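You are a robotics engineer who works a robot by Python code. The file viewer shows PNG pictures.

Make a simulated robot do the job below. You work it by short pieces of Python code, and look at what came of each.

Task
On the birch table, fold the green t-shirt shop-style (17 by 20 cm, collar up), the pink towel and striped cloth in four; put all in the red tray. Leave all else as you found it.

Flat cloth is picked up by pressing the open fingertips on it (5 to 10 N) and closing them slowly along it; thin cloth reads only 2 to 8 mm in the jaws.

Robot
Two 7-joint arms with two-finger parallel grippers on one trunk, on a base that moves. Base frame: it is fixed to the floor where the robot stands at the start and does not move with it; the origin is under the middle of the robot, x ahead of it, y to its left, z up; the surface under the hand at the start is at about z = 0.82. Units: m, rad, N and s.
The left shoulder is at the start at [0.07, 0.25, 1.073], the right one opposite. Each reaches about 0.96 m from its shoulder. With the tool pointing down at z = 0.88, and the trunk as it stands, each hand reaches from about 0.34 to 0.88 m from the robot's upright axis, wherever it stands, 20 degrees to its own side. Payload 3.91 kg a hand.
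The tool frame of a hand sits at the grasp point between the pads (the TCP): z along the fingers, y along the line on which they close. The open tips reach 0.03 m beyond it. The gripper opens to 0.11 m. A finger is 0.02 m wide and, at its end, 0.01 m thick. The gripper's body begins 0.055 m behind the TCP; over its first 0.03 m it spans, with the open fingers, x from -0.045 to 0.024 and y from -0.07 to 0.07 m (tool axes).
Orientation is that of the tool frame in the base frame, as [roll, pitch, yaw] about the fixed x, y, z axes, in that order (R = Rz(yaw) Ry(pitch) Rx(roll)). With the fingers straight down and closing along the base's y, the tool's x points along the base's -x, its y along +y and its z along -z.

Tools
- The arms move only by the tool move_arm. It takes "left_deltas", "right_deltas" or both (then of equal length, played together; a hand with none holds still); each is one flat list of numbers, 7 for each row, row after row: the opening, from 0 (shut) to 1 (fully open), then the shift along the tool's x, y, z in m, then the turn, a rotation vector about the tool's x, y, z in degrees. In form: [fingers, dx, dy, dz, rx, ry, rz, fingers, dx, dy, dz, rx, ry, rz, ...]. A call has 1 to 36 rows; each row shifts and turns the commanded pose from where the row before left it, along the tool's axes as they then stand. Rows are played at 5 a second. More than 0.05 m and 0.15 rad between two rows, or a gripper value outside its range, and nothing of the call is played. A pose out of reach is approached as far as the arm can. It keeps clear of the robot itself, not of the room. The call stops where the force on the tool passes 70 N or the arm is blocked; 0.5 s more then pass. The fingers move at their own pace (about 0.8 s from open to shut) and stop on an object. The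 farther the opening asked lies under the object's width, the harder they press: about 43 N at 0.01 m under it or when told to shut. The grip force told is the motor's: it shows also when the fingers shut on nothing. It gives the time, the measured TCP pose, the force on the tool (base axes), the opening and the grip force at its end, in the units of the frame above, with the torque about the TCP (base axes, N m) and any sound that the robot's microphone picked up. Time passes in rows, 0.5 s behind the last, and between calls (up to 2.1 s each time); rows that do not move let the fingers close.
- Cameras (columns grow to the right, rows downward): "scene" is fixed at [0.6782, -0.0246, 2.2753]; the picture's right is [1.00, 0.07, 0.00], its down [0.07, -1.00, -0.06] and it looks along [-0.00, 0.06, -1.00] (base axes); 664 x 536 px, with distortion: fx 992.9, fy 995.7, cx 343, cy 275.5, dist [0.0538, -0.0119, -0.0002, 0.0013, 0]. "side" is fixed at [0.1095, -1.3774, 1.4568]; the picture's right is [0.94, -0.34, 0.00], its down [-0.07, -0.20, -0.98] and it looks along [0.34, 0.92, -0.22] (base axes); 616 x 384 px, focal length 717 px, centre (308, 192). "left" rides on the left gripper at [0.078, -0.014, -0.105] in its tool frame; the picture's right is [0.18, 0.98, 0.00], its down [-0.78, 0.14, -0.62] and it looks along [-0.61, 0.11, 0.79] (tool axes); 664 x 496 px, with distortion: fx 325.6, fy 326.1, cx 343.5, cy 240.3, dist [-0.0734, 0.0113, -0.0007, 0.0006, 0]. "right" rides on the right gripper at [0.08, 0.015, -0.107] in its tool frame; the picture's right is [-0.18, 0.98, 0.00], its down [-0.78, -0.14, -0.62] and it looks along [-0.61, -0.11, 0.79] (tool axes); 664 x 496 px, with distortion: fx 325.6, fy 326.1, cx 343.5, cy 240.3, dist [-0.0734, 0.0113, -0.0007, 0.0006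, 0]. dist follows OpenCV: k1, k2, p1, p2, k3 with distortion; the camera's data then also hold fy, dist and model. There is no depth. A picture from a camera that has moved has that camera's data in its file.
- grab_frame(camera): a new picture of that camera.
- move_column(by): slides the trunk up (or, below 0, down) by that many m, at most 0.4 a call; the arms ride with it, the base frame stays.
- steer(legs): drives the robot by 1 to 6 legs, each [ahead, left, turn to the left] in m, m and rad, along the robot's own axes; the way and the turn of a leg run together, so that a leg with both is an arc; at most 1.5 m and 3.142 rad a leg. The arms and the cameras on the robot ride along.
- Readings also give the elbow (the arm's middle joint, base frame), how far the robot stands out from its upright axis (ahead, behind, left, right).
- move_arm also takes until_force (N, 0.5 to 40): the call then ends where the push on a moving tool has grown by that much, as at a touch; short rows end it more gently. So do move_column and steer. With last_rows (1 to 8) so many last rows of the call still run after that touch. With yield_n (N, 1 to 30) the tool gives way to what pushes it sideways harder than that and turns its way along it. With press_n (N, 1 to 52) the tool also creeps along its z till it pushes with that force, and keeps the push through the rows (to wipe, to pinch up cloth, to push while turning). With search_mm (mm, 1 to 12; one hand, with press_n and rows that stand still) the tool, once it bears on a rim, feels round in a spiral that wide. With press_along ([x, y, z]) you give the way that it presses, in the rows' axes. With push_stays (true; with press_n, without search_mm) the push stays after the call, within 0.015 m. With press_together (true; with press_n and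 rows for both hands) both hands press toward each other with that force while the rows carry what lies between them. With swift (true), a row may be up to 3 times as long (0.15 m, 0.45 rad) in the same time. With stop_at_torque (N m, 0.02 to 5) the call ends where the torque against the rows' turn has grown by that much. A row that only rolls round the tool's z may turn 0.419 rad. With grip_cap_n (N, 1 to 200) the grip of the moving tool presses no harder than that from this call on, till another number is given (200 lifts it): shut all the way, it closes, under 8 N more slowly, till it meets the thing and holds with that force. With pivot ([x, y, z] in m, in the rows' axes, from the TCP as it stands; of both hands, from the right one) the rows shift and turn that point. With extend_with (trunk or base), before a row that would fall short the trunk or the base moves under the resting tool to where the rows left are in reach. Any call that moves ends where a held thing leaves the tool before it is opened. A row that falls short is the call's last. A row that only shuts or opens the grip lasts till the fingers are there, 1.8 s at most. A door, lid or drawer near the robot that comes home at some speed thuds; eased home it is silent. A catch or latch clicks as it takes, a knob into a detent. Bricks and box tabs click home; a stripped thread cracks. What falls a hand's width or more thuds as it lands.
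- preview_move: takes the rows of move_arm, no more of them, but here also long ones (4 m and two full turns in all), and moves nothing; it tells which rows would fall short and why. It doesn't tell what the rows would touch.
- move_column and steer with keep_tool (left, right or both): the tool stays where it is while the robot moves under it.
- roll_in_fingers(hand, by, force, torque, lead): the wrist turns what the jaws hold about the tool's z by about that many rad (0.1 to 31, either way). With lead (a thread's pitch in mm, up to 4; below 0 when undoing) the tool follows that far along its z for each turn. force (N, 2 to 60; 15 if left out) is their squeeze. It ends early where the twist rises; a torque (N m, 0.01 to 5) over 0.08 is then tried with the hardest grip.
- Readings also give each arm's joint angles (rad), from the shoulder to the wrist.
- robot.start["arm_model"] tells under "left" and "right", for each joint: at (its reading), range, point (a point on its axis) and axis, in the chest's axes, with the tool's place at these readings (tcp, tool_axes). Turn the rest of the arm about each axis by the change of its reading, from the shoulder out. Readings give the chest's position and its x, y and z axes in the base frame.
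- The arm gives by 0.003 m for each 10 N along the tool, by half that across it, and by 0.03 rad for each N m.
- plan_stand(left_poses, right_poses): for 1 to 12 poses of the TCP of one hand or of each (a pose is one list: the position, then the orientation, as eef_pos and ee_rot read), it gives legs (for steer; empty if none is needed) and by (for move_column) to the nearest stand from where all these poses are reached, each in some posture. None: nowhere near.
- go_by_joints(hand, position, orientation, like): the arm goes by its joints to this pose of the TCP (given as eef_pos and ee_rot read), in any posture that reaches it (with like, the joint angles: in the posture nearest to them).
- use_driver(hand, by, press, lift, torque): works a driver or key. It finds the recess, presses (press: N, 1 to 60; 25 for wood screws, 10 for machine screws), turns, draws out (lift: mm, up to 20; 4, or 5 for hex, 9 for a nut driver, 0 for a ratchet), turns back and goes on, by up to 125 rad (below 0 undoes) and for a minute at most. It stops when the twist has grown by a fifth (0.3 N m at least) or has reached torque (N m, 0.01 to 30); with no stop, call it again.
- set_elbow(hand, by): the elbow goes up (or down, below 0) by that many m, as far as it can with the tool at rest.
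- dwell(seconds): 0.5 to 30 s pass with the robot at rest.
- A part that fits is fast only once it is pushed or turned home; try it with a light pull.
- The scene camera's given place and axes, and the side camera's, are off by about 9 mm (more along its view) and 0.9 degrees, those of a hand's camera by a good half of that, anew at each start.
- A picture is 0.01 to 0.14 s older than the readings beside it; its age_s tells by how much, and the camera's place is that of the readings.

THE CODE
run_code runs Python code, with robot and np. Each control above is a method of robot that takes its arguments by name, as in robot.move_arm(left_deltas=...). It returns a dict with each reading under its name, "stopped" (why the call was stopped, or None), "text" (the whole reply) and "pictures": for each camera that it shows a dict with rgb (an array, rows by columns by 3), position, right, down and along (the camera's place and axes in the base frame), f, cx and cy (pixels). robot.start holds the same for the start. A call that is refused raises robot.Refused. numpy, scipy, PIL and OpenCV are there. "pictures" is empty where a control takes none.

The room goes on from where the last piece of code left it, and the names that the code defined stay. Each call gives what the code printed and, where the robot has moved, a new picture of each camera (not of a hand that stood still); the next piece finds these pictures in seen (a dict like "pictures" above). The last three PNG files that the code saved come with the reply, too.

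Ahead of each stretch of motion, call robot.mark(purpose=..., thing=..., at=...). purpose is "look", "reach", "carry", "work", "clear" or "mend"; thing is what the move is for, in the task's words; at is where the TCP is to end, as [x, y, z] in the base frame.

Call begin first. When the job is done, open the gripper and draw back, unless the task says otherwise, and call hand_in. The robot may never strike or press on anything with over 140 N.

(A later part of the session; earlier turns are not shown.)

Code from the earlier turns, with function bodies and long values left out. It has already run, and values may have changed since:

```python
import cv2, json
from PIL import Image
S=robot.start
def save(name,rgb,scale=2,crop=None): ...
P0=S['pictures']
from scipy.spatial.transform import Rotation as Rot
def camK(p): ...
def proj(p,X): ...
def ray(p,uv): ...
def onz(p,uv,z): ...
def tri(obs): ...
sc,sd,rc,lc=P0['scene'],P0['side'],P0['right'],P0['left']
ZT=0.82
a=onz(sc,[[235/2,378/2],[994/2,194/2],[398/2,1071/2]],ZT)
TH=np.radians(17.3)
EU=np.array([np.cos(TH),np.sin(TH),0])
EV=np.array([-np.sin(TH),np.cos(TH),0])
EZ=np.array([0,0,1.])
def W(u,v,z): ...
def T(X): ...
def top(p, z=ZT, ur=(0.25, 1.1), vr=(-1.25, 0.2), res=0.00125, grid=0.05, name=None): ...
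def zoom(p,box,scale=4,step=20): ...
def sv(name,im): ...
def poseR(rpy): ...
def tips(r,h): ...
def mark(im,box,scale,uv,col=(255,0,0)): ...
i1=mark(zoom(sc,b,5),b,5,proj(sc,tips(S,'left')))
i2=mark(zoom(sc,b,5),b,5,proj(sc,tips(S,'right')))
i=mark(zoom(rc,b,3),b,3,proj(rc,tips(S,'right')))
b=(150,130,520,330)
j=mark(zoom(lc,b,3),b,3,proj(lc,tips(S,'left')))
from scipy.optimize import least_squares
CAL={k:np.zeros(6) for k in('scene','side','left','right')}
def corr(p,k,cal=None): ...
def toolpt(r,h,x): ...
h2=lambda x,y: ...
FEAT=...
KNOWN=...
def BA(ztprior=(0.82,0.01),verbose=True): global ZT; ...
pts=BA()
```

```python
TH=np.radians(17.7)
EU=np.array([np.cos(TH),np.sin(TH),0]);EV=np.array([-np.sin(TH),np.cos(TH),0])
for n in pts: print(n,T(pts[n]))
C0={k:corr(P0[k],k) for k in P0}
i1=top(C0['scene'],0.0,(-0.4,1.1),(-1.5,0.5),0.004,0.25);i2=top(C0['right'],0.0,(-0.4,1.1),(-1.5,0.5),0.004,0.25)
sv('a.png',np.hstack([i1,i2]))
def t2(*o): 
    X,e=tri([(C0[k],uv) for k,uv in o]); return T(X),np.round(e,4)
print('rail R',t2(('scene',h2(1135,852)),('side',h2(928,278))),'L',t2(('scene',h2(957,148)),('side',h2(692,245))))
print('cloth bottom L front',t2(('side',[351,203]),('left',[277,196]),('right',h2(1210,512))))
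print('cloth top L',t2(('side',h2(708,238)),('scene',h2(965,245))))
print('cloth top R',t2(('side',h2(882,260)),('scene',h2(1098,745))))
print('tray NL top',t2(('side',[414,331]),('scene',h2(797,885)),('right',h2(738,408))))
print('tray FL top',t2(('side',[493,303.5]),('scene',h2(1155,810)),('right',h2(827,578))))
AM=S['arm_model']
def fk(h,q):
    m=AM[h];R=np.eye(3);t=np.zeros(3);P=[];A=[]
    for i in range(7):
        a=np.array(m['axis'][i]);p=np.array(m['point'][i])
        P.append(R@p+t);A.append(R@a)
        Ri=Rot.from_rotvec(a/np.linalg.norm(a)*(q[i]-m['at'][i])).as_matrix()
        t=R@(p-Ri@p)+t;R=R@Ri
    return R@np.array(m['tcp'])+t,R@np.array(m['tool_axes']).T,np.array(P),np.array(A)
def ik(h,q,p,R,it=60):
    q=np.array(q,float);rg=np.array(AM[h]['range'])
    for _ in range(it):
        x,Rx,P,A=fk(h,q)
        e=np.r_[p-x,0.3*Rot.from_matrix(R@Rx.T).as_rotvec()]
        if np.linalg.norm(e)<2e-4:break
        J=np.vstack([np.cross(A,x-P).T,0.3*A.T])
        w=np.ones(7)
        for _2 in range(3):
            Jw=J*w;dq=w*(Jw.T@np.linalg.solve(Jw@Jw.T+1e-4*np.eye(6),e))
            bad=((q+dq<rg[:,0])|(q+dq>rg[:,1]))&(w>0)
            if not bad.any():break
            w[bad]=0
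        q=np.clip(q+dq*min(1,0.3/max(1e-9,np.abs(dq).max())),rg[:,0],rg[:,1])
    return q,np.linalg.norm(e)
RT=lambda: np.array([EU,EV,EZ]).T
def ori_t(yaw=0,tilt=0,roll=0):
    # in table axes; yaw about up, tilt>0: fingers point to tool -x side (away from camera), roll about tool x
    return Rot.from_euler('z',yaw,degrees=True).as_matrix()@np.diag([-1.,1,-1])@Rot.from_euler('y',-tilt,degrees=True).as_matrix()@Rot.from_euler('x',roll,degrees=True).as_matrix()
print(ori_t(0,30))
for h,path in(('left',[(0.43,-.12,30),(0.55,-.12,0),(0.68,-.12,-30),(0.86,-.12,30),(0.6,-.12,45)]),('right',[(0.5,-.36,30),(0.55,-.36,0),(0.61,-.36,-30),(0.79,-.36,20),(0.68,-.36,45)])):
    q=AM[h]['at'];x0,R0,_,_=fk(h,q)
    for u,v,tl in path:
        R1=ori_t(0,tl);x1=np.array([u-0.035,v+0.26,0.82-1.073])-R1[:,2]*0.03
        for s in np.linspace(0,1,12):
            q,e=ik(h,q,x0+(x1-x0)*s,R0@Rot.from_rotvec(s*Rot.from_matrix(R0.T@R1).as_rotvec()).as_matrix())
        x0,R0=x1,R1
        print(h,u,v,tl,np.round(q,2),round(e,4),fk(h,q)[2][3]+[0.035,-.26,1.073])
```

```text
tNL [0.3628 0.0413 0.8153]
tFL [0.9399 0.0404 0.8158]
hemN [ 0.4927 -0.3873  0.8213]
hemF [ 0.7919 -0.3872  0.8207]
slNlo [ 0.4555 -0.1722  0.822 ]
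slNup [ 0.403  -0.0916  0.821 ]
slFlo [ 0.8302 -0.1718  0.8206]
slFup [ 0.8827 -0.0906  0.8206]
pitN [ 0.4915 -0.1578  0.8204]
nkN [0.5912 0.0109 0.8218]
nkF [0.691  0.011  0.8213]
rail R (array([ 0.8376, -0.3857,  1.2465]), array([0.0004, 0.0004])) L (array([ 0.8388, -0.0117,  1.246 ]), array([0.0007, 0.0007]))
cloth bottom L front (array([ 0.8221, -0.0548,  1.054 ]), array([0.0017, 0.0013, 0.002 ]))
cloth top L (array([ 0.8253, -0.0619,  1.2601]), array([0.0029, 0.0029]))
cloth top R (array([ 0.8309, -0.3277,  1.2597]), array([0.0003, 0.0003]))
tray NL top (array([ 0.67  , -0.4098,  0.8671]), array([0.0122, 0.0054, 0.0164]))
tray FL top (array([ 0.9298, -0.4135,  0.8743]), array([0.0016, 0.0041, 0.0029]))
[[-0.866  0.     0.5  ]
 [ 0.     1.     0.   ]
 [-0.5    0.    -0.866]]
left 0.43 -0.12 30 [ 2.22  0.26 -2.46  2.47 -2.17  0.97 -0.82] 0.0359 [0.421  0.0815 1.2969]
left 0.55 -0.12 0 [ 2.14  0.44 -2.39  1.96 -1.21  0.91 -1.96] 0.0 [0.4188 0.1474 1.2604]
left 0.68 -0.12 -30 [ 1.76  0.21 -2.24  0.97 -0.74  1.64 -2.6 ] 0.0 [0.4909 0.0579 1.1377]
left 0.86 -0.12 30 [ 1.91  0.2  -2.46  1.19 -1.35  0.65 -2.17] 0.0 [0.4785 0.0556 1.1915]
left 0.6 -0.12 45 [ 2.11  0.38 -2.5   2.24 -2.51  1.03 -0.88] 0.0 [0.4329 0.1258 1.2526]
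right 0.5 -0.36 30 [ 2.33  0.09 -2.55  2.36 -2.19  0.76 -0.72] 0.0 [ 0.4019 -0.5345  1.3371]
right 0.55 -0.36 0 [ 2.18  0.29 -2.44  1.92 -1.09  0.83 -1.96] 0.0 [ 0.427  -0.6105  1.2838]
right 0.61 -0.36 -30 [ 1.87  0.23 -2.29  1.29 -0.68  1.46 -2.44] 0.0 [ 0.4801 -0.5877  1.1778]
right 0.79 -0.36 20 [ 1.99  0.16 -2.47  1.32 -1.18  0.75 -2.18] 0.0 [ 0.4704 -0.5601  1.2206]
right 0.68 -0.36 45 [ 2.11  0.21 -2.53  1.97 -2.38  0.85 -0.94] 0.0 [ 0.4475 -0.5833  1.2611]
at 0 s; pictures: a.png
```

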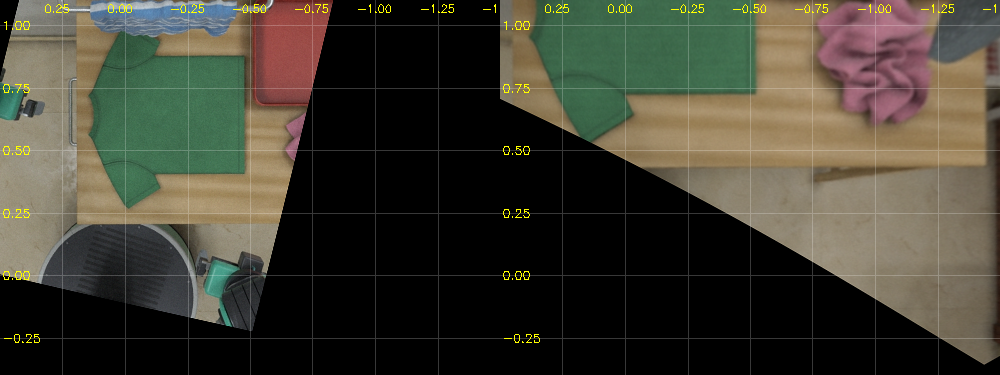

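```python
LAST=dict(S)
def show(r):
    s='t=%.1f stopped=%s'%(r['clock'],r['stopped'])
    for h in('left','right'):
        if h+'_eef_pos' in r:
            R=poseR(r[h+'_ee_rot']);p=np.array(r[h+'_eef_pos'])
            s+='\n %s tip(uvz)=%s zax=%s F=%s w=%.4f g=%.1f q=%s elb=%s'%(h,T(p+0.03*R[:,2]),np.round(T(R[:,2]),2),np.round(T(r[h+'_contact_force']),1),r[h+'_width'],r[h+'_gripper_force'],np.round(r[h+'_joint angles'],2),np.round(T(r[h+'_elbow']),2))
    print(s)
def upd(r):
    LAST.update({k:v for k,v in r.items() if k!='pictures'}); return r
def leg_to(u,v,hd):
    x,y,t=LAST['robot x, y, heading'];D=W(u,v,0)[:2]-[x,y];th=hd-t
    Db=np.array([[np.cos(t),np.sin(t)],[-np.sin(t),np.cos(t)]])@D
    if abs(th)<1e-4: return [float(Db[0]),float(Db[1]),0.0]
    V=np.array([[np.sin(th),-(1-np.cos(th))],[1-np.cos(th),np.sin(th)]])/th
    a=np.linalg.solve(V,Db);return [float(a[0]),float(a[1]),float(th)]
leg=leg_to(0.02,-0.26,TH);print(leg)
robot.mark(purpose='reach',thing='green t-shirt',at=[float(x) for x in W(0.64,0.0,1.375)])
r=upd(robot.steer(legs=[leg]));print(r['text']);show(r)
x,y,t=r['robot x, y, heading'];print(T([x,y,0]),np.degrees(t))
```

```text
[0.061303864328931194, -0.25409777243198056, 0.3119232776029963]
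clock: 2.3
left_eef_pos: [0.6089, 0.1995, 1.3754]
left_ee_rot: [-3.138, -0.002, -2.828]
left_contact_force: [-0.2, 0.3, -0.1]
left_moment: [-0.05, -0.03, 0.0]
left_width: 0.1101
left_gripper_force: 0.0
left_joint angles: [2.569, 0.246, -2.443, 0.712, -0.59, 2.014, -2.89]
left_elbow: [0.2779, 0.167, 1.393]
right_eef_pos: [0.6038, -0.2754, 1.3511]
right_ee_rot: [3.141, -0.003, -2.828]
right_contact_force: [-0.2, -0.1, 0.3]
right_moment: [0.0, -0.04, -0.01]
right_width: 0.1101
right_gripper_force: 0.1
right_joint angles: [2.826, 0.447, -2.213, 1.393, -0.545, 1.869, -2.417]
right_elbow: [0.413, -0.571, 1.4191]
trunk travel left (down, up): [-0.508, 0.432]
robot x, y, heading: [0.1039, -0.2427, 0.314]
stands out: [0.67, 0.29, 0.42, 0.5]
chest position: [0.1046, -0.2421, 1.0727]
chest axes: [[0.9512, 0.3085, -0.0036], [-0.3085, 0.9512, 0.0007], [0.0036, 0.0005, 1.0]]
t=2.3 stopped=None
 left tip(uvz)=[0.6407 0.0048 1.3454] zax=[-0. -0. -1.] F=[-0.1  0.3 -0.1] w=0.1101 g=0.0 q=[ 2.57  0.25 -2.44  0.71 -0.59  2.01 -2.89] elb=[0.32 0.07 1.39]
 right tip(uvz)=[ 0.4914 -0.4459  1.3211] zax=[-0.  0. -1.] F=[-0.2 -0.   0.3] w=0.1101 g=0.1 q=[ 2.83  0.45 -2.21  1.39 -0.55  1.87 -2.42] elb=[ 0.22 -0.67  1.42]
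[ 0.0252 -0.2628  0.    ] 17.99087476710785
at 2 s; pictures: scene, right, left, side
```

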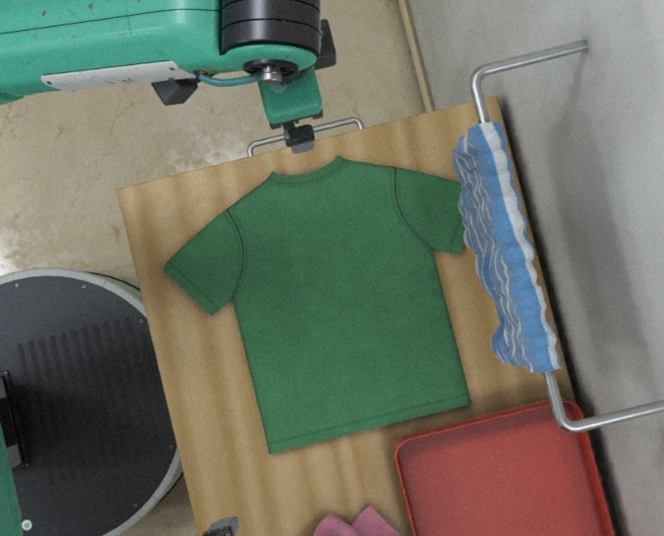

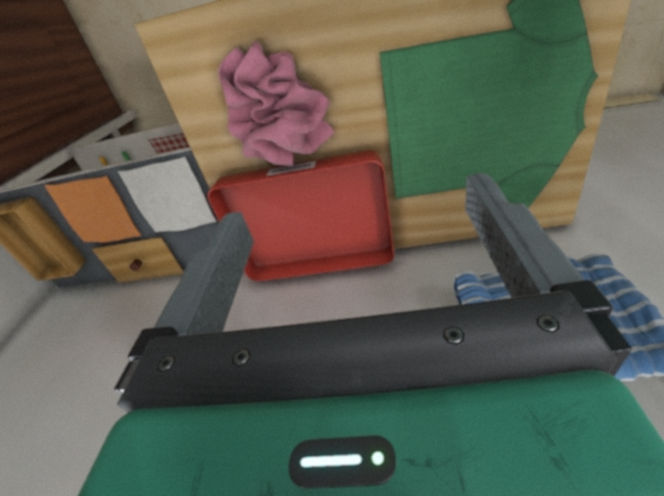

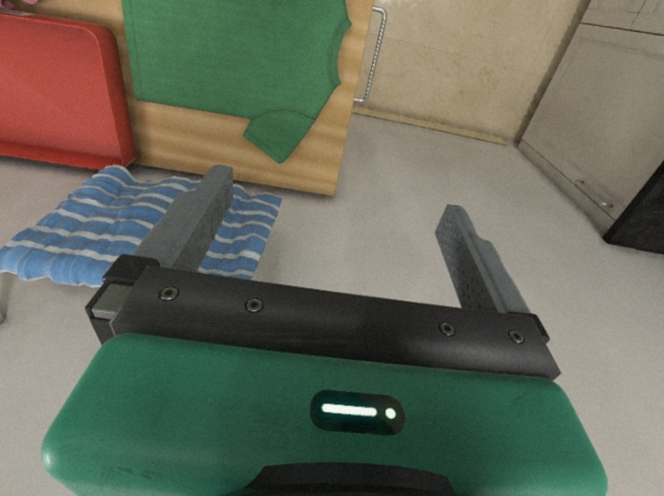

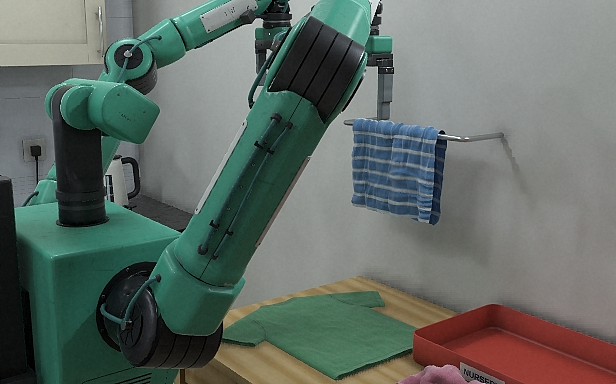

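```python
from scipy.interpolate import PchipInterpolator, CubicSpline
WMAX=0.11
def cur(h,r=None):
    r=r or LAST
    R=RT().T@poseR(r[h+'_ee_rot']);p=T(r[h+'_eef_pos'])
    return p+0.03*R[:,2],R
CMDW={'left':0.11,'right':0.11}
def wp(tip,R,w): return (np.array(tip,float),R,w)
def dense(h,wps,start=None,N=400,knots=None):
    p0,R0=start or cur(h)
    L=[(p0,R0,CMDW[h])]+list(wps)
    P=np.array([l[0] for l in L]);Rs=[l[1] for l in L];ws=np.array([l[2] for l in L])
    if knots is None: knots=np.arange(len(L))
    s=np.linspace(0,knots[-1],N)
    Rm=Rs[len(Rs)//2]
    rv=np.array([Rot.from_matrix(Rm.T@R).as_rotvec() for R in Rs])
    Pd=PchipInterpolator(knots,P)(s);rd=PchipInterpolator(knots,rv)(s);wd=PchipInterpolator(knots,ws)(s)
    Rd=Rm@Rot.from_rotvec(rd).as_matrix()
    return Pd,Rd,wd
def seglen(h,wps,start=None):
    p0,R0=start or cur(h);out=[]
    for p,R,w in wps:
        out.append(max(np.linalg.norm(p-p0),0.3*Rot.from_matrix(R0.T@R).magnitude(),1e-3));p0,R0=p,R
    return np.array(out)
def plan(left=None,right=None,speed=0.2,rspeed=0.65,starts=None,nrows=None):
    hs={h:w for h,w in(('left',left),('right',right)) if w is not None}
    starts=starts or {}
    kn=np.r_[0,np.cumsum(np.max([seglen(h,w,starts.get(h)) for h,w in hs.items()],0))]
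    D={h:dense(h,w,starts.get(h),knots=kn) for h,w in hs.items()}
    dt=np.zeros(399)+1e-6
    for h,(P,R,w) in D.items():
        tcp=P-0.03*R[:,:,2]
        dt=np.maximum(dt,np.linalg.norm(np.diff(tcp,axis=0),axis=1)/speed)
        dt=np.maximum(dt,Rot.from_matrix(np.transpose(R[:-1],(0,2,1))@R[1:]).magnitude()/rspeed)
    t=np.r_[0,np.cumsum(dt)]
    n=nrows or max(2,int(np.ceil(t[-1]/0.2+1.3)))
    v=np.ones(n);v[0]=0.5;v[-1]=0.35
    if n>5: v[1]=0.9;v[-2]=0.75
    if nrows is None:
        while t[-1]/v.sum()>0.2:
            v=np.insert(v,len(v)//2,1.0)
    idx=np.interp(np.cumsum(v)/v.sum()*t[-1],t,np.arange(400))
    out={}
    for h,(P,R,w) in D.items():
        L=[]
        for i in idx:
            a=min(int(i),398);f=i-a
            L.append((P[a]*(1-f)+P[a+1]*f,R[a]@Rot.from_rotvec(f*Rot.from_matrix(R[a].T@R[a+1]).as_rotvec()).as_matrix(),w[a]*(1-f)+w[a+1]*f))
        out[h]=L
    return out
def rows(h,L,start=None):
    p,R=start or cur(h);p=p-0.03*R[:,2];o=[]
    for tip,R1,w in L:
        p1=tip-0.03*R1[:,2]
        o+=[float(np.clip(w/WMAX,0,1))]+[float(x) for x in R.T@(p1-p)]+[float(x) for x in np.degrees(Rot.from_matrix(R.T@R1).as_rotvec())]
        p,R=p1,R1
    return o
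def go(pl,quiet=False,**kw):
    a={h+'_deltas':rows(h,L) for h,L in pl.items()}
    r=upd(robot.move_arm(**a,**kw))
    for h,L in pl.items(): CMDW[h]=L[-1][2]
    if not quiet:
        print('rows',len(list(pl.values())[0]));show(r)
        for h,L in pl.items(): print(' err',h,np.round((cur(h)[0]-L[-1][0])*1000,1),round(np.degrees(Rot.from_matrix(cur(h)[1].T@L[-1][1]).magnitude()),1))
        extra=[l for l in r['text'].split('\n') if not l.startswith(('left_','right_','clock','trunk','robot x','stands','chest'))]
        if extra: print(extra)
    return r
def prev(left=None,right=None):
    a={h+'_deltas':rows(h,L) for h,L in(('left',left),('right',right)) if L is not None}
    r=robot.preview_move(**a);print(r['text']);return r
def mk(purpose,thing,tip,R=None):
    tip=np.array(tip,float);z=R[:,2] if R is not None else np.array([0,0,-1.])
    robot.mark(purpose=purpose,thing=thing,at=[float(x) for x in W(*(tip-0.03*z))])
O=ori_t
prev(left=[wp((0.428,-.10,.86),O(0,20),.04),wp((0.428,-.10,.82),O(0,20),.04),wp((0.55,-.10,.93),O(0,0),0),wp((0.68,-.10,.835),O(0,-30),0),wp((0.72,-.10,.9),O(0,0),.04),wp((0.856,-.10,.82),O(0,30),.04),wp((0.73,-.10,.93),O(0,40),0),wp((0.60,-.10,.84),O(0,45),0)],
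     right=[wp((0.503,-.36,.86),O(0,20),.04),wp((0.503,-.36,.82),O(0,20),.04),wp((0.55,-.36,.87),O(0,0),0),wp((0.60,-.36,.835),O(0,-30),0),wp((0.7,-.36,.9),O(0,0),.04),wp((0.782,-.36,.82),O(0,30),.04),wp((0.73,-.36,.87),O(0,40),0),wp((0.68,-.36,.84),O(0,45),0)]);
```

```text
left hand would fall short: row 1 (row 1: joint 4 at its end (1 is at the shoulder); short by 0.005 m and 0.0 rad; another posture of the arm reaches the last pose; with extend_with the robot looks for a place from which the rows are in reach)
at 2 s; pictures: scene, side
```

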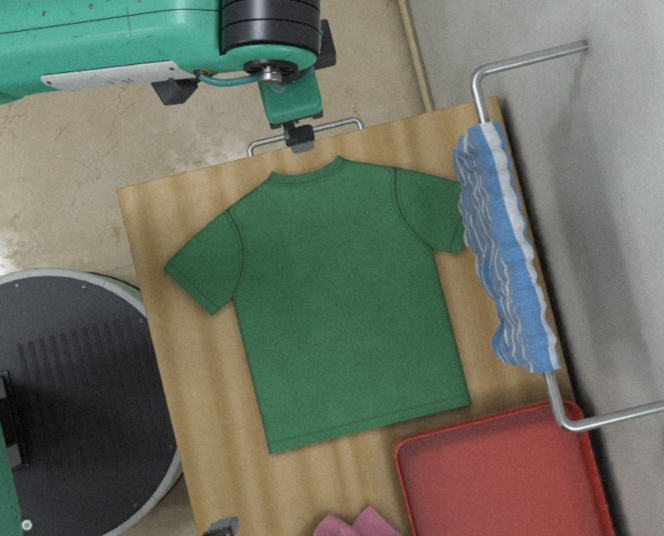

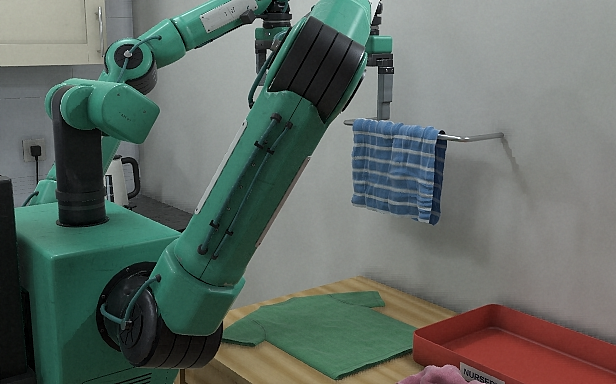

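```python
Ra=O(0,12)
pl=plan(left=[wp((0.428,-.10,.855),Ra,.04)],right=[wp((0.503,-.358,.855),Ra,.04)],speed=0.23)
mk('reach','green t-shirt',(0.428,-.10,.855),Ra)
r=go(pl)
def cams(r): return {k:corr(p,k) for k,p in r['pictures'].items()}
C=cams(r)
def tipsT(h,r=None):
    r=r or LAST
    return np.array([toolpt(r,h,[sx*0.009,sy*r[h+'_width']/2,0.03]) for sy in(-1,1) for sx in(-1,1)])
def handtop(h,C,z=None,half=0.12,res=0.0004,grid=0.02,center=None):
    z=z or ZT+0.005
    c=cur(h)[0] if center is None else center
    ur=(c[0]-half,c[0]+half);vr=(c[1]-half,c[1]+half)
    im=top(C[h],z,ur,vr,res,grid)
    for X in T(tipsT(h)):
        cv2.circle(im,(int((vr[1]-X[1])/res),int((ur[1]-X[0])/res)),3,(255,0,0),-1)
    return im
sv('a.png',np.hstack([handtop('left',C),handtop('right',C)[:600,:600]]) if handtop('left',C).shape[0]==600 else np.hstack([handtop('left',C)[:600,:600],handtop('right',C)[:600,:600]]))
```

```text
rows 14
t=6.8 stopped=None
 left tip(uvz)=[ 0.4276 -0.1003  0.855 ] zax=[ 0.21 -0.01 -0.98] F=[-0.   0.2  0.1] w=0.0390 g=0.0 q=[ 2.18  0.67 -2.22  2.45 -1.67  1.08 -1.45] elb=[0.36 0.23 1.25]
 right tip(uvz)=[ 0.5008 -0.3584  0.8555] zax=[ 0.2  -0.   -0.98] F=[-0.   0.5 -0.1] w=0.0390 g=0.0 q=[ 2.19  0.43 -2.25  2.19 -1.52  0.96 -1.53] elb=[ 0.4  -0.66  1.28]
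 err left [-0.4 -0.3  0. ] 0.4
 err right [-2.2 -0.4  0.5] 0.3
["left joints allow a turn about the tool's z of: [1.571, -4.363]", "right joints allow a turn about the tool's z of: [4.538, -1.396]"]
Traceback (most recent call last):
  File "code9", line 19, in <module>
    sv('a.png',np.hstack([handtop('left',C),handtop('right',C)[:600,:600]]) if handtop('left',C).shape[0]==600 else np.hstack([handtop('left',C)[:600,:600],handtop('right',C)[:600,:600]]))
                                                                               ~~~~~~~^^^^^^^^^^
  File "code9", line 15, in handtop
    im=top(C[h],z,ur,vr,res,grid)
           ~^^^
KeyError: 'left'
at 7 s; pictures: scene, right, left, side
```

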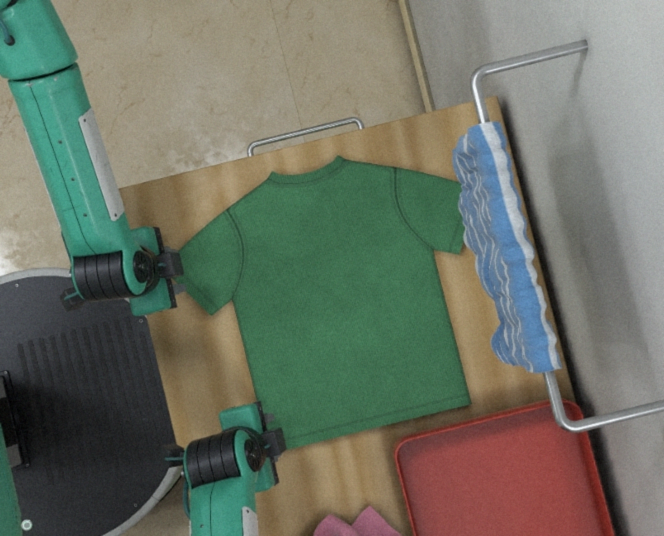

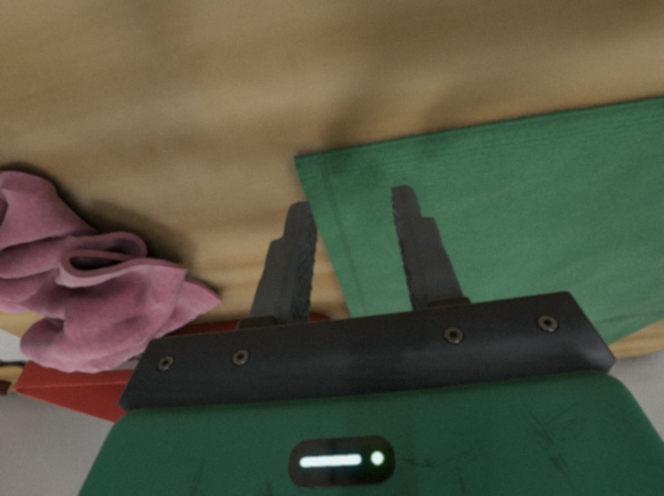

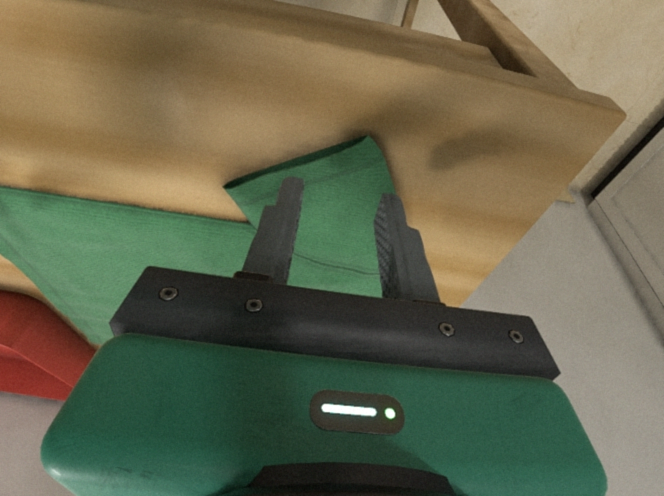

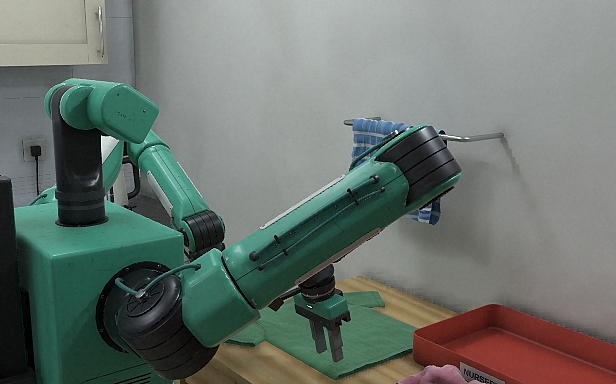

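```python
def snap(ks=('scene','side','left','right')):
    global RAW
    out={};RAW={}
    for k in ks:
        r=robot.grab_frame(camera=k);RAW[k]=r['pictures'][k];out[k]=corr(RAW[k],k)
    return out
C=snap();RAW1=dict(RAW);L1=dict(LAST)
def both(C,name='a.png',**kw): sv(name,np.hstack([handtop('left',C,**kw)[:599,:599],handtop('right',C,**kw)[:599,:599]]))
both(C)
b=(200,100,480,300)
sv('b.png',np.hstack([mark(zoom(C[h],b,2.5),b,2.5,proj(C[h],tipsT(h))) for h in('left','right')]))
```

```text
at 7 s; pictures: a.png, b.png
```

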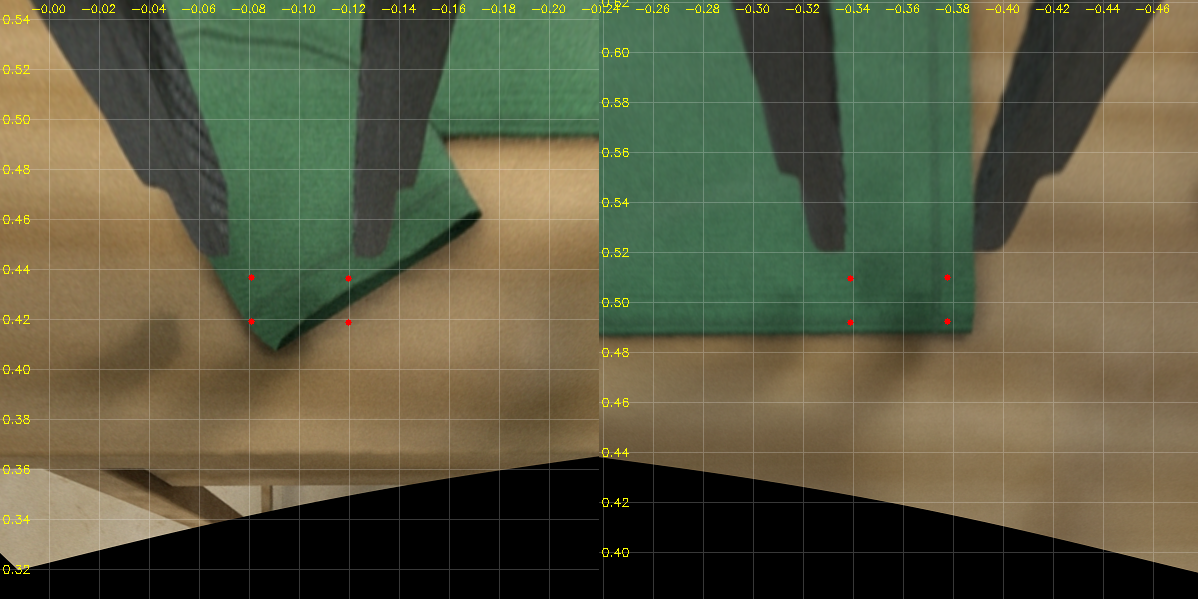

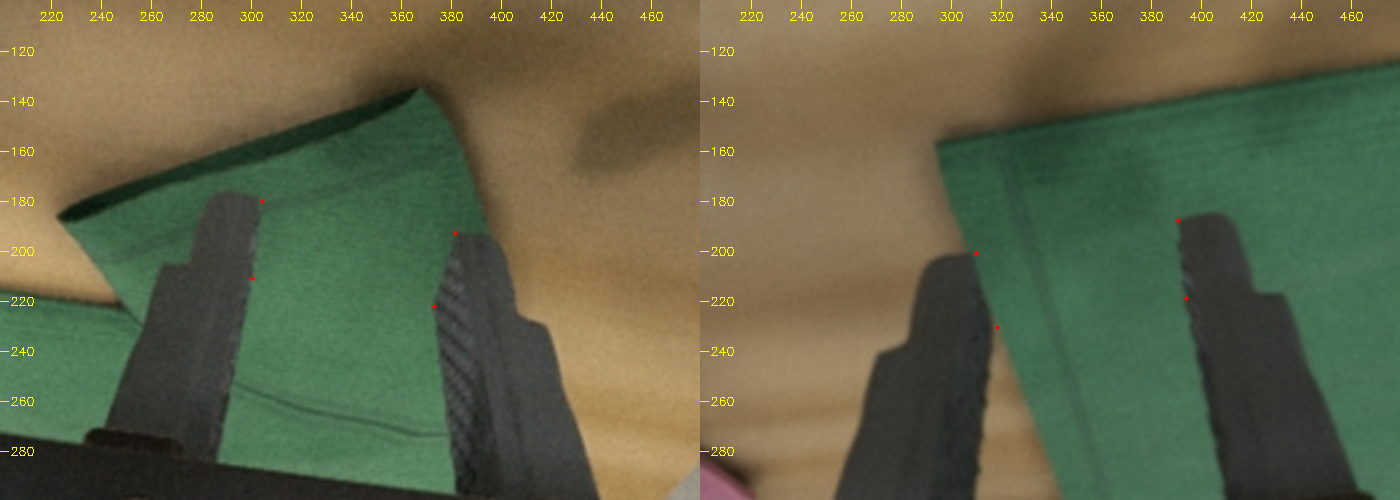

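```python
mk('reach','green t-shirt',(0.444,-.101,.82),Ra)
go(plan(left=[wp((0.444,-.101,.826),Ra,.04)],right=[wp((0.503,-.356,.826),Ra,.04)],speed=0.1),quiet=True);show(LAST)
def still(w,n): return [float(w/WMAX),0,0,0,0,0,0]*n
def downv(h): return [float(x) for x in cur(h)[1].T@[0,0,-1.]]
mk('work','green t-shirt',(0.444,-.101,.818),Ra)
r=upd(robot.move_arm(left_deltas=still(.04,5),right_deltas=still(.04,5),press_n=7,press_along=downv('left')));show(r);print(r['text'])
```

```text
t=7.9 stopped=None
 left tip(uvz)=[ 0.4437 -0.1012  0.8267] zax=[ 0.21  0.   -0.98] F=[-0.1  0.1  0.2] w=0.0390 g=0.0 q=[ 2.06  0.67 -2.2   2.4  -1.77  1.11 -1.44] elb=[0.38 0.23 1.21]
 right tip(uvz)=[ 0.5026 -0.3552  0.8264] zax=[ 0.21  0.01 -0.98] F=[0.  0.4 0.1] w=0.0390 g=0.0 q=[ 2.09  0.44 -2.23  2.18 -1.64  0.98 -1.46] elb=[ 0.42 -0.67  1.25]
t=9.0 stopped=None
 left tip(uvz)=[ 0.4436 -0.101   0.8247] zax=[ 0.21  0.   -0.98] F=[0.2 0.5 7.7] w=0.0390 g=0.0 q=[ 2.05  0.67 -2.2   2.4  -1.78  1.11 -1.43] elb=[0.38 0.23 1.21]
 right tip(uvz)=[ 0.5029 -0.3556  0.8214] zax=[ 0.21  0.01 -0.98] F=[1.4 0.3 7.5] w=0.0390 g=0.1 q=[ 2.08  0.44 -2.24  2.18 -1.66  0.98 -1.46] elb=[ 0.42 -0.66  1.24]
clock: 9.0
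left_eef_pos: [0.4473, 0.0367, 0.854]
left_ee_rot: [-3.141, 0.213, -2.828]
left_contact_force: [0.0, 0.5, 7.7]
left_mean force: [-0.04, 0.52, 5.11]
left_moment: [-0.07, -0.02, 0.01]
left_width: 0.039
left_gripper_force: 0.0
left_joint angles: [2.051, 0.672, -2.204, 2.398, -1.78, 1.107, -1.431]
left_elbow: [0.2952, 0.332, 1.212]
right_eef_pos: [0.5811, -0.188, 0.8507]
right_ee_rot: [3.136, 0.216, -2.833]
right_contact_force: [1.2, 0.7, 7.5]
right_mean force: [0.46, 0.25, 3.26]
right_moment: [-0.06, 0.02, 0.0]
right_width: 0.039
right_gripper_force: 0.1
right_joint angles: [2.08, 0.435, -2.236, 2.18, -1.656, 0.977, -1.456]
right_elbow: [0.6051, -0.504, 1.2432]
left joints allow a turn about the tool's z of: [1.571, -4.538]
right joints allow a turn about the tool's z of: [4.538, -1.396]
trunk travel left (down, up): [-0.508, 0.432]
robot x, y, heading: [0.1039, -0.2427, 0.314]
stands out: [0.51, 0.29, 0.57, 0.48]
chest position: [0.1036, -0.2412, 1.0731]
chest axes: [[0.9512, 0.3087, -0.0028], [-0.3087, 0.9512, -0.0003], [0.0025, 0.0012, 1.0]]
at 9 s; pictures: scene, right, left, side
```

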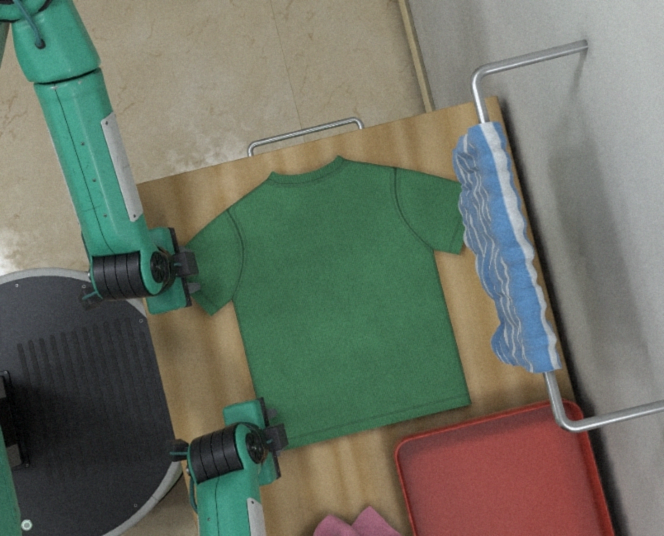

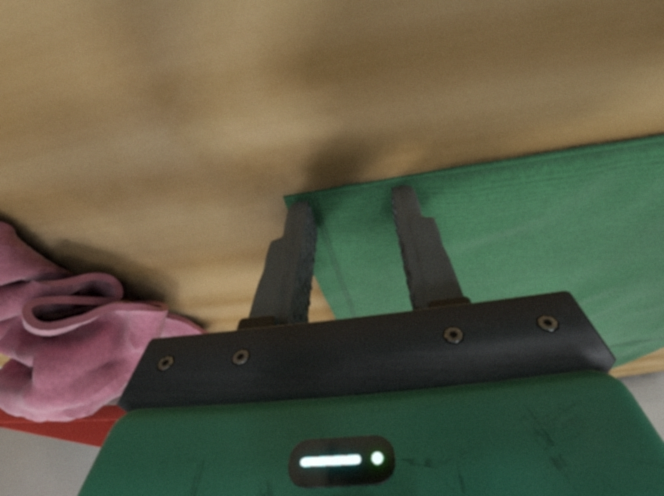

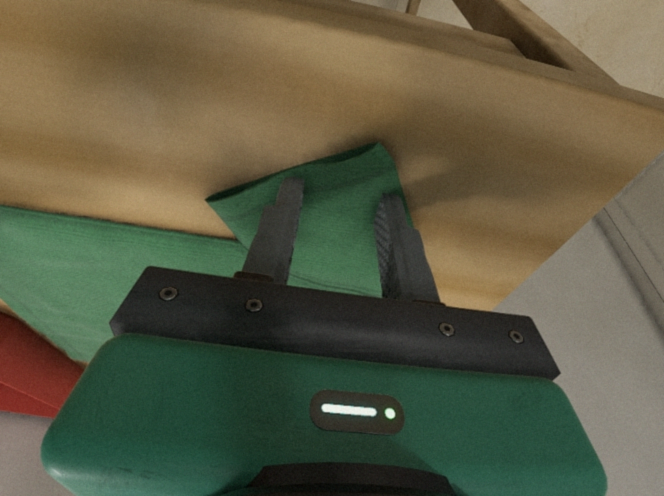

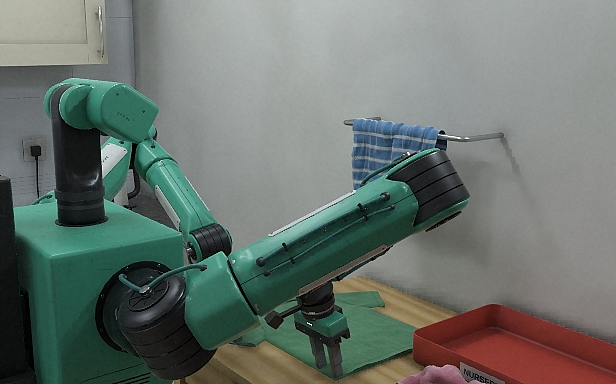

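```python
ZT=0.819
def closing(w0,step=0.005,hold=2):
    n=int(round(w0/step));o=[]
    for i in range(1,n+1): o+=still(w0*(1-i/n),1)
    return o+still(0,hold)
r=upd(robot.move_arm(left_deltas=closing(.04),right_deltas=closing(.04),press_n=7,press_along=downv('left')));show(r)
CMDW.update(left=0,right=0)
C=snap()
def hz(C,name='b.png',b=(180,80,500,320),s=2.2): sv(name,np.hstack([zoom(C[h],b,s,40) for h in('left','right')]))
hz(C)
```

```text
t=26.3 stopped=None
 left tip(uvz)=[ 0.4439 -0.1019  0.8249] zax=[ 0.21  0.   -0.98] F=[ 0.3 -0.7  6.8] w=0.0045 g=5.3 q=[ 2.05  0.67 -2.2   2.4  -1.78  1.11 -1.44] elb=[0.38 0.23 1.21]
 right tip(uvz)=[ 0.5029 -0.3558  0.8214] zax=[ 0.21  0.   -0.98] F=[-1.2  0.7  6.7] w=0.0032 g=43.6 q=[ 2.08  0.44 -2.23  2.18 -1.65  0.98 -1.46] elb=[ 0.42 -0.66  1.24]
at 26 s; pictures: scene, right, left, side, b.png
```

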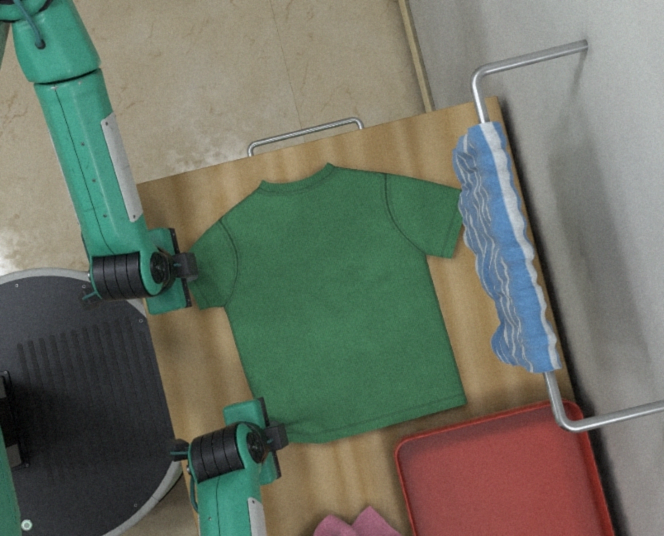

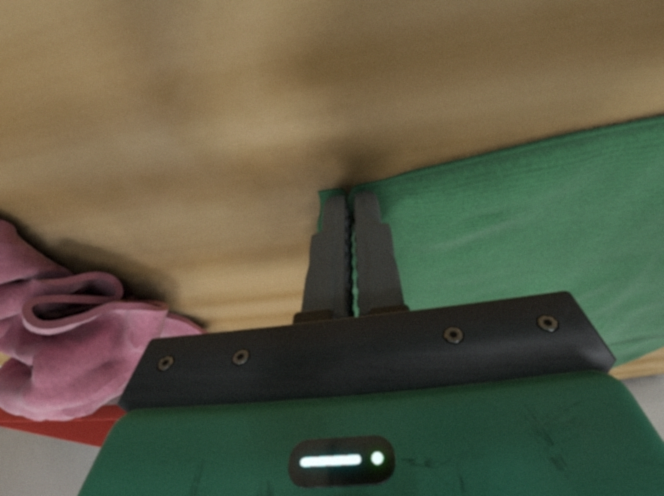

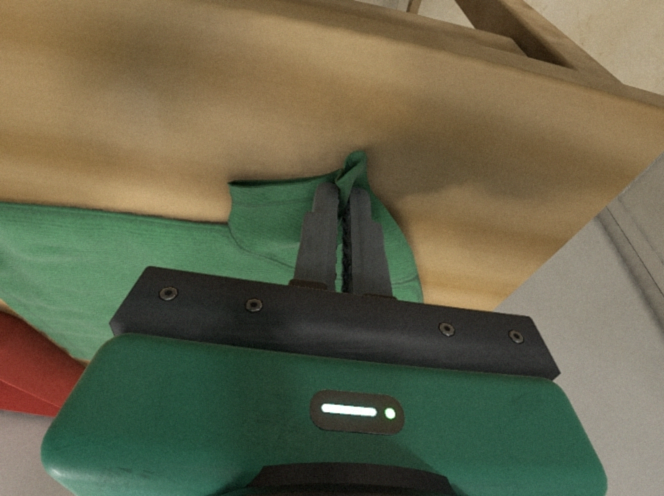

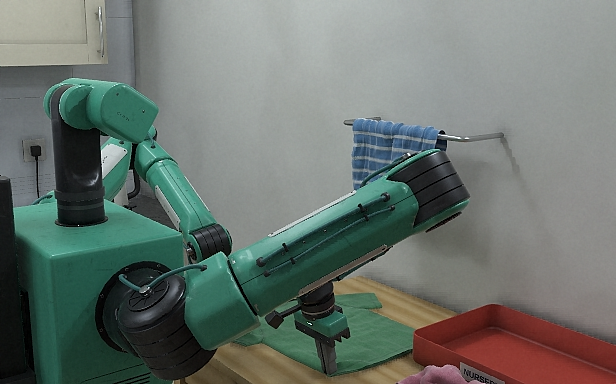

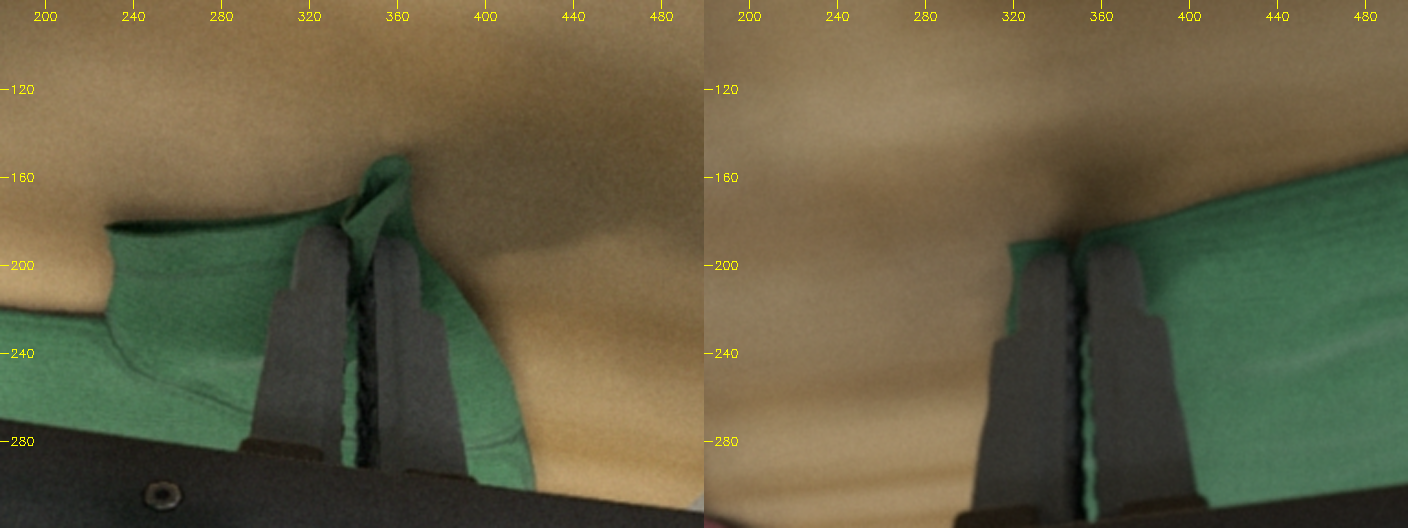

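```python
r=robot.grab_frame(camera='scene');print(r['text'][:900])
def stop(C,name='a.png',k='scene',ur=(0.34,0.98),vr=(-0.5,0.08),res=0.0007,z=None,grid=0.05): return top(C[k],z or ZT+0.004,ur,vr,res,grid,name)
stop(C)
```

```text
taken
at 26 s; pictures: a.png
```

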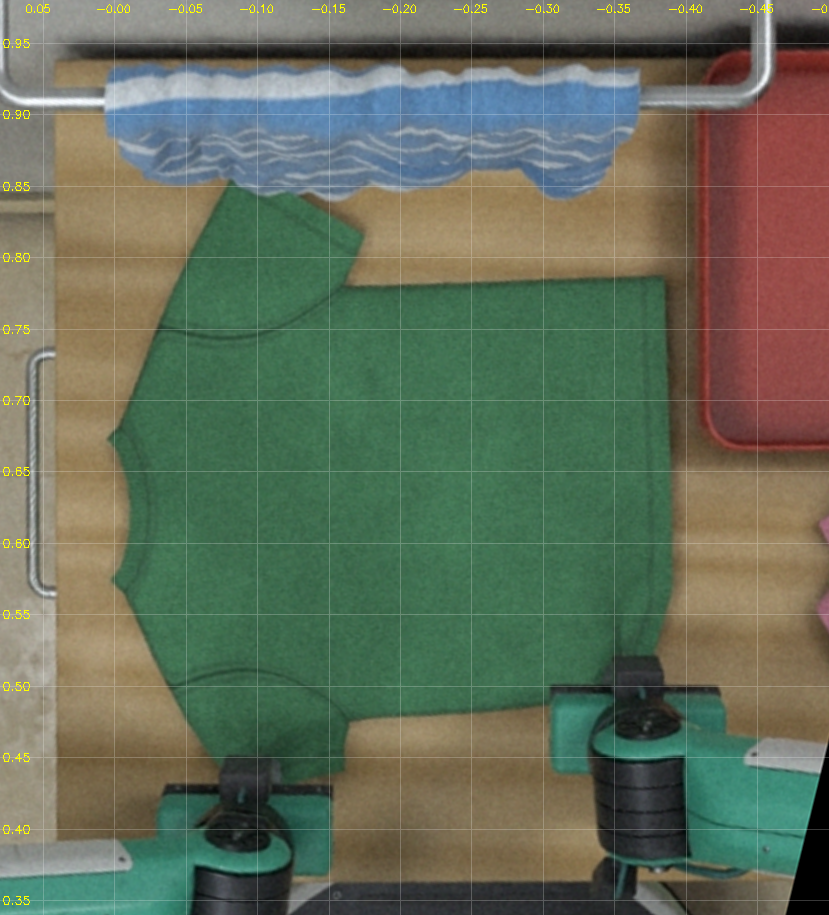

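```python
def arc(p0,p1,h,t0,t1,yaw=0,n=6,w=0.0,yaw1=None):
    p0=np.array(p0,float);p1=np.array(p1,float);L=[]
    for i in range(1,n+1):
        a=np.pi*i/n;s=(1-np.cos(a))/2
        p=p0+(p1-p0)*s;p[2]+=h*np.sin(a)
        y=yaw if yaw1 is None else yaw+(yaw1-yaw)*i/n
        L.append(wp(p,O(y,t0+(t1-t0)*i/n),w))
    return L
pl=plan(left=arc(cur('left')[0],(0.634,-.097,.843),0.068,12,-35),right=arc(cur('right')[0],(0.592,-.353,.840),0.028,12,-35),speed=0.12,rspeed=0.4)
mk('work','green t-shirt',(0.634,-.097,.843),O(0,-35))
r=go(pl);C=snap();stop(C);hz(C,b=(100,20,600,340),s=1.5)
```

```text
rows 14
t=29.5 stopped=None
 left tip(uvz)=[ 0.6339 -0.0955  0.8394] zax=[-0.58 -0.   -0.82] F=[ 0.2 -0.7  1.7] w=0.0045 g=4.8 q=[ 1.74  0.36 -2.05  1.13 -0.86  1.75 -2.48] elb=[0.47 0.11 1.13]
 right tip(uvz)=[ 0.5916 -0.3529  0.8369] zax=[-0.57  0.   -0.82] F=[ 0.4 -0.   1.8] w=0.0029 g=43.2 q=[ 1.77  0.3  -2.06  1.28 -0.79  1.63 -2.33] elb=[ 0.48 -0.61  1.14]
 err left [-0.1  1.5 -3.6] 0.3
 err right [-0.4  0.1 -3.1] 0.2
["left joints allow a turn about the tool's z of: [0.524, -5.585]", "right joints allow a turn about the tool's z of: [5.585, -0.698]"]
at 30 s; pictures: scene, right, left, side, a.png, b.png
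```

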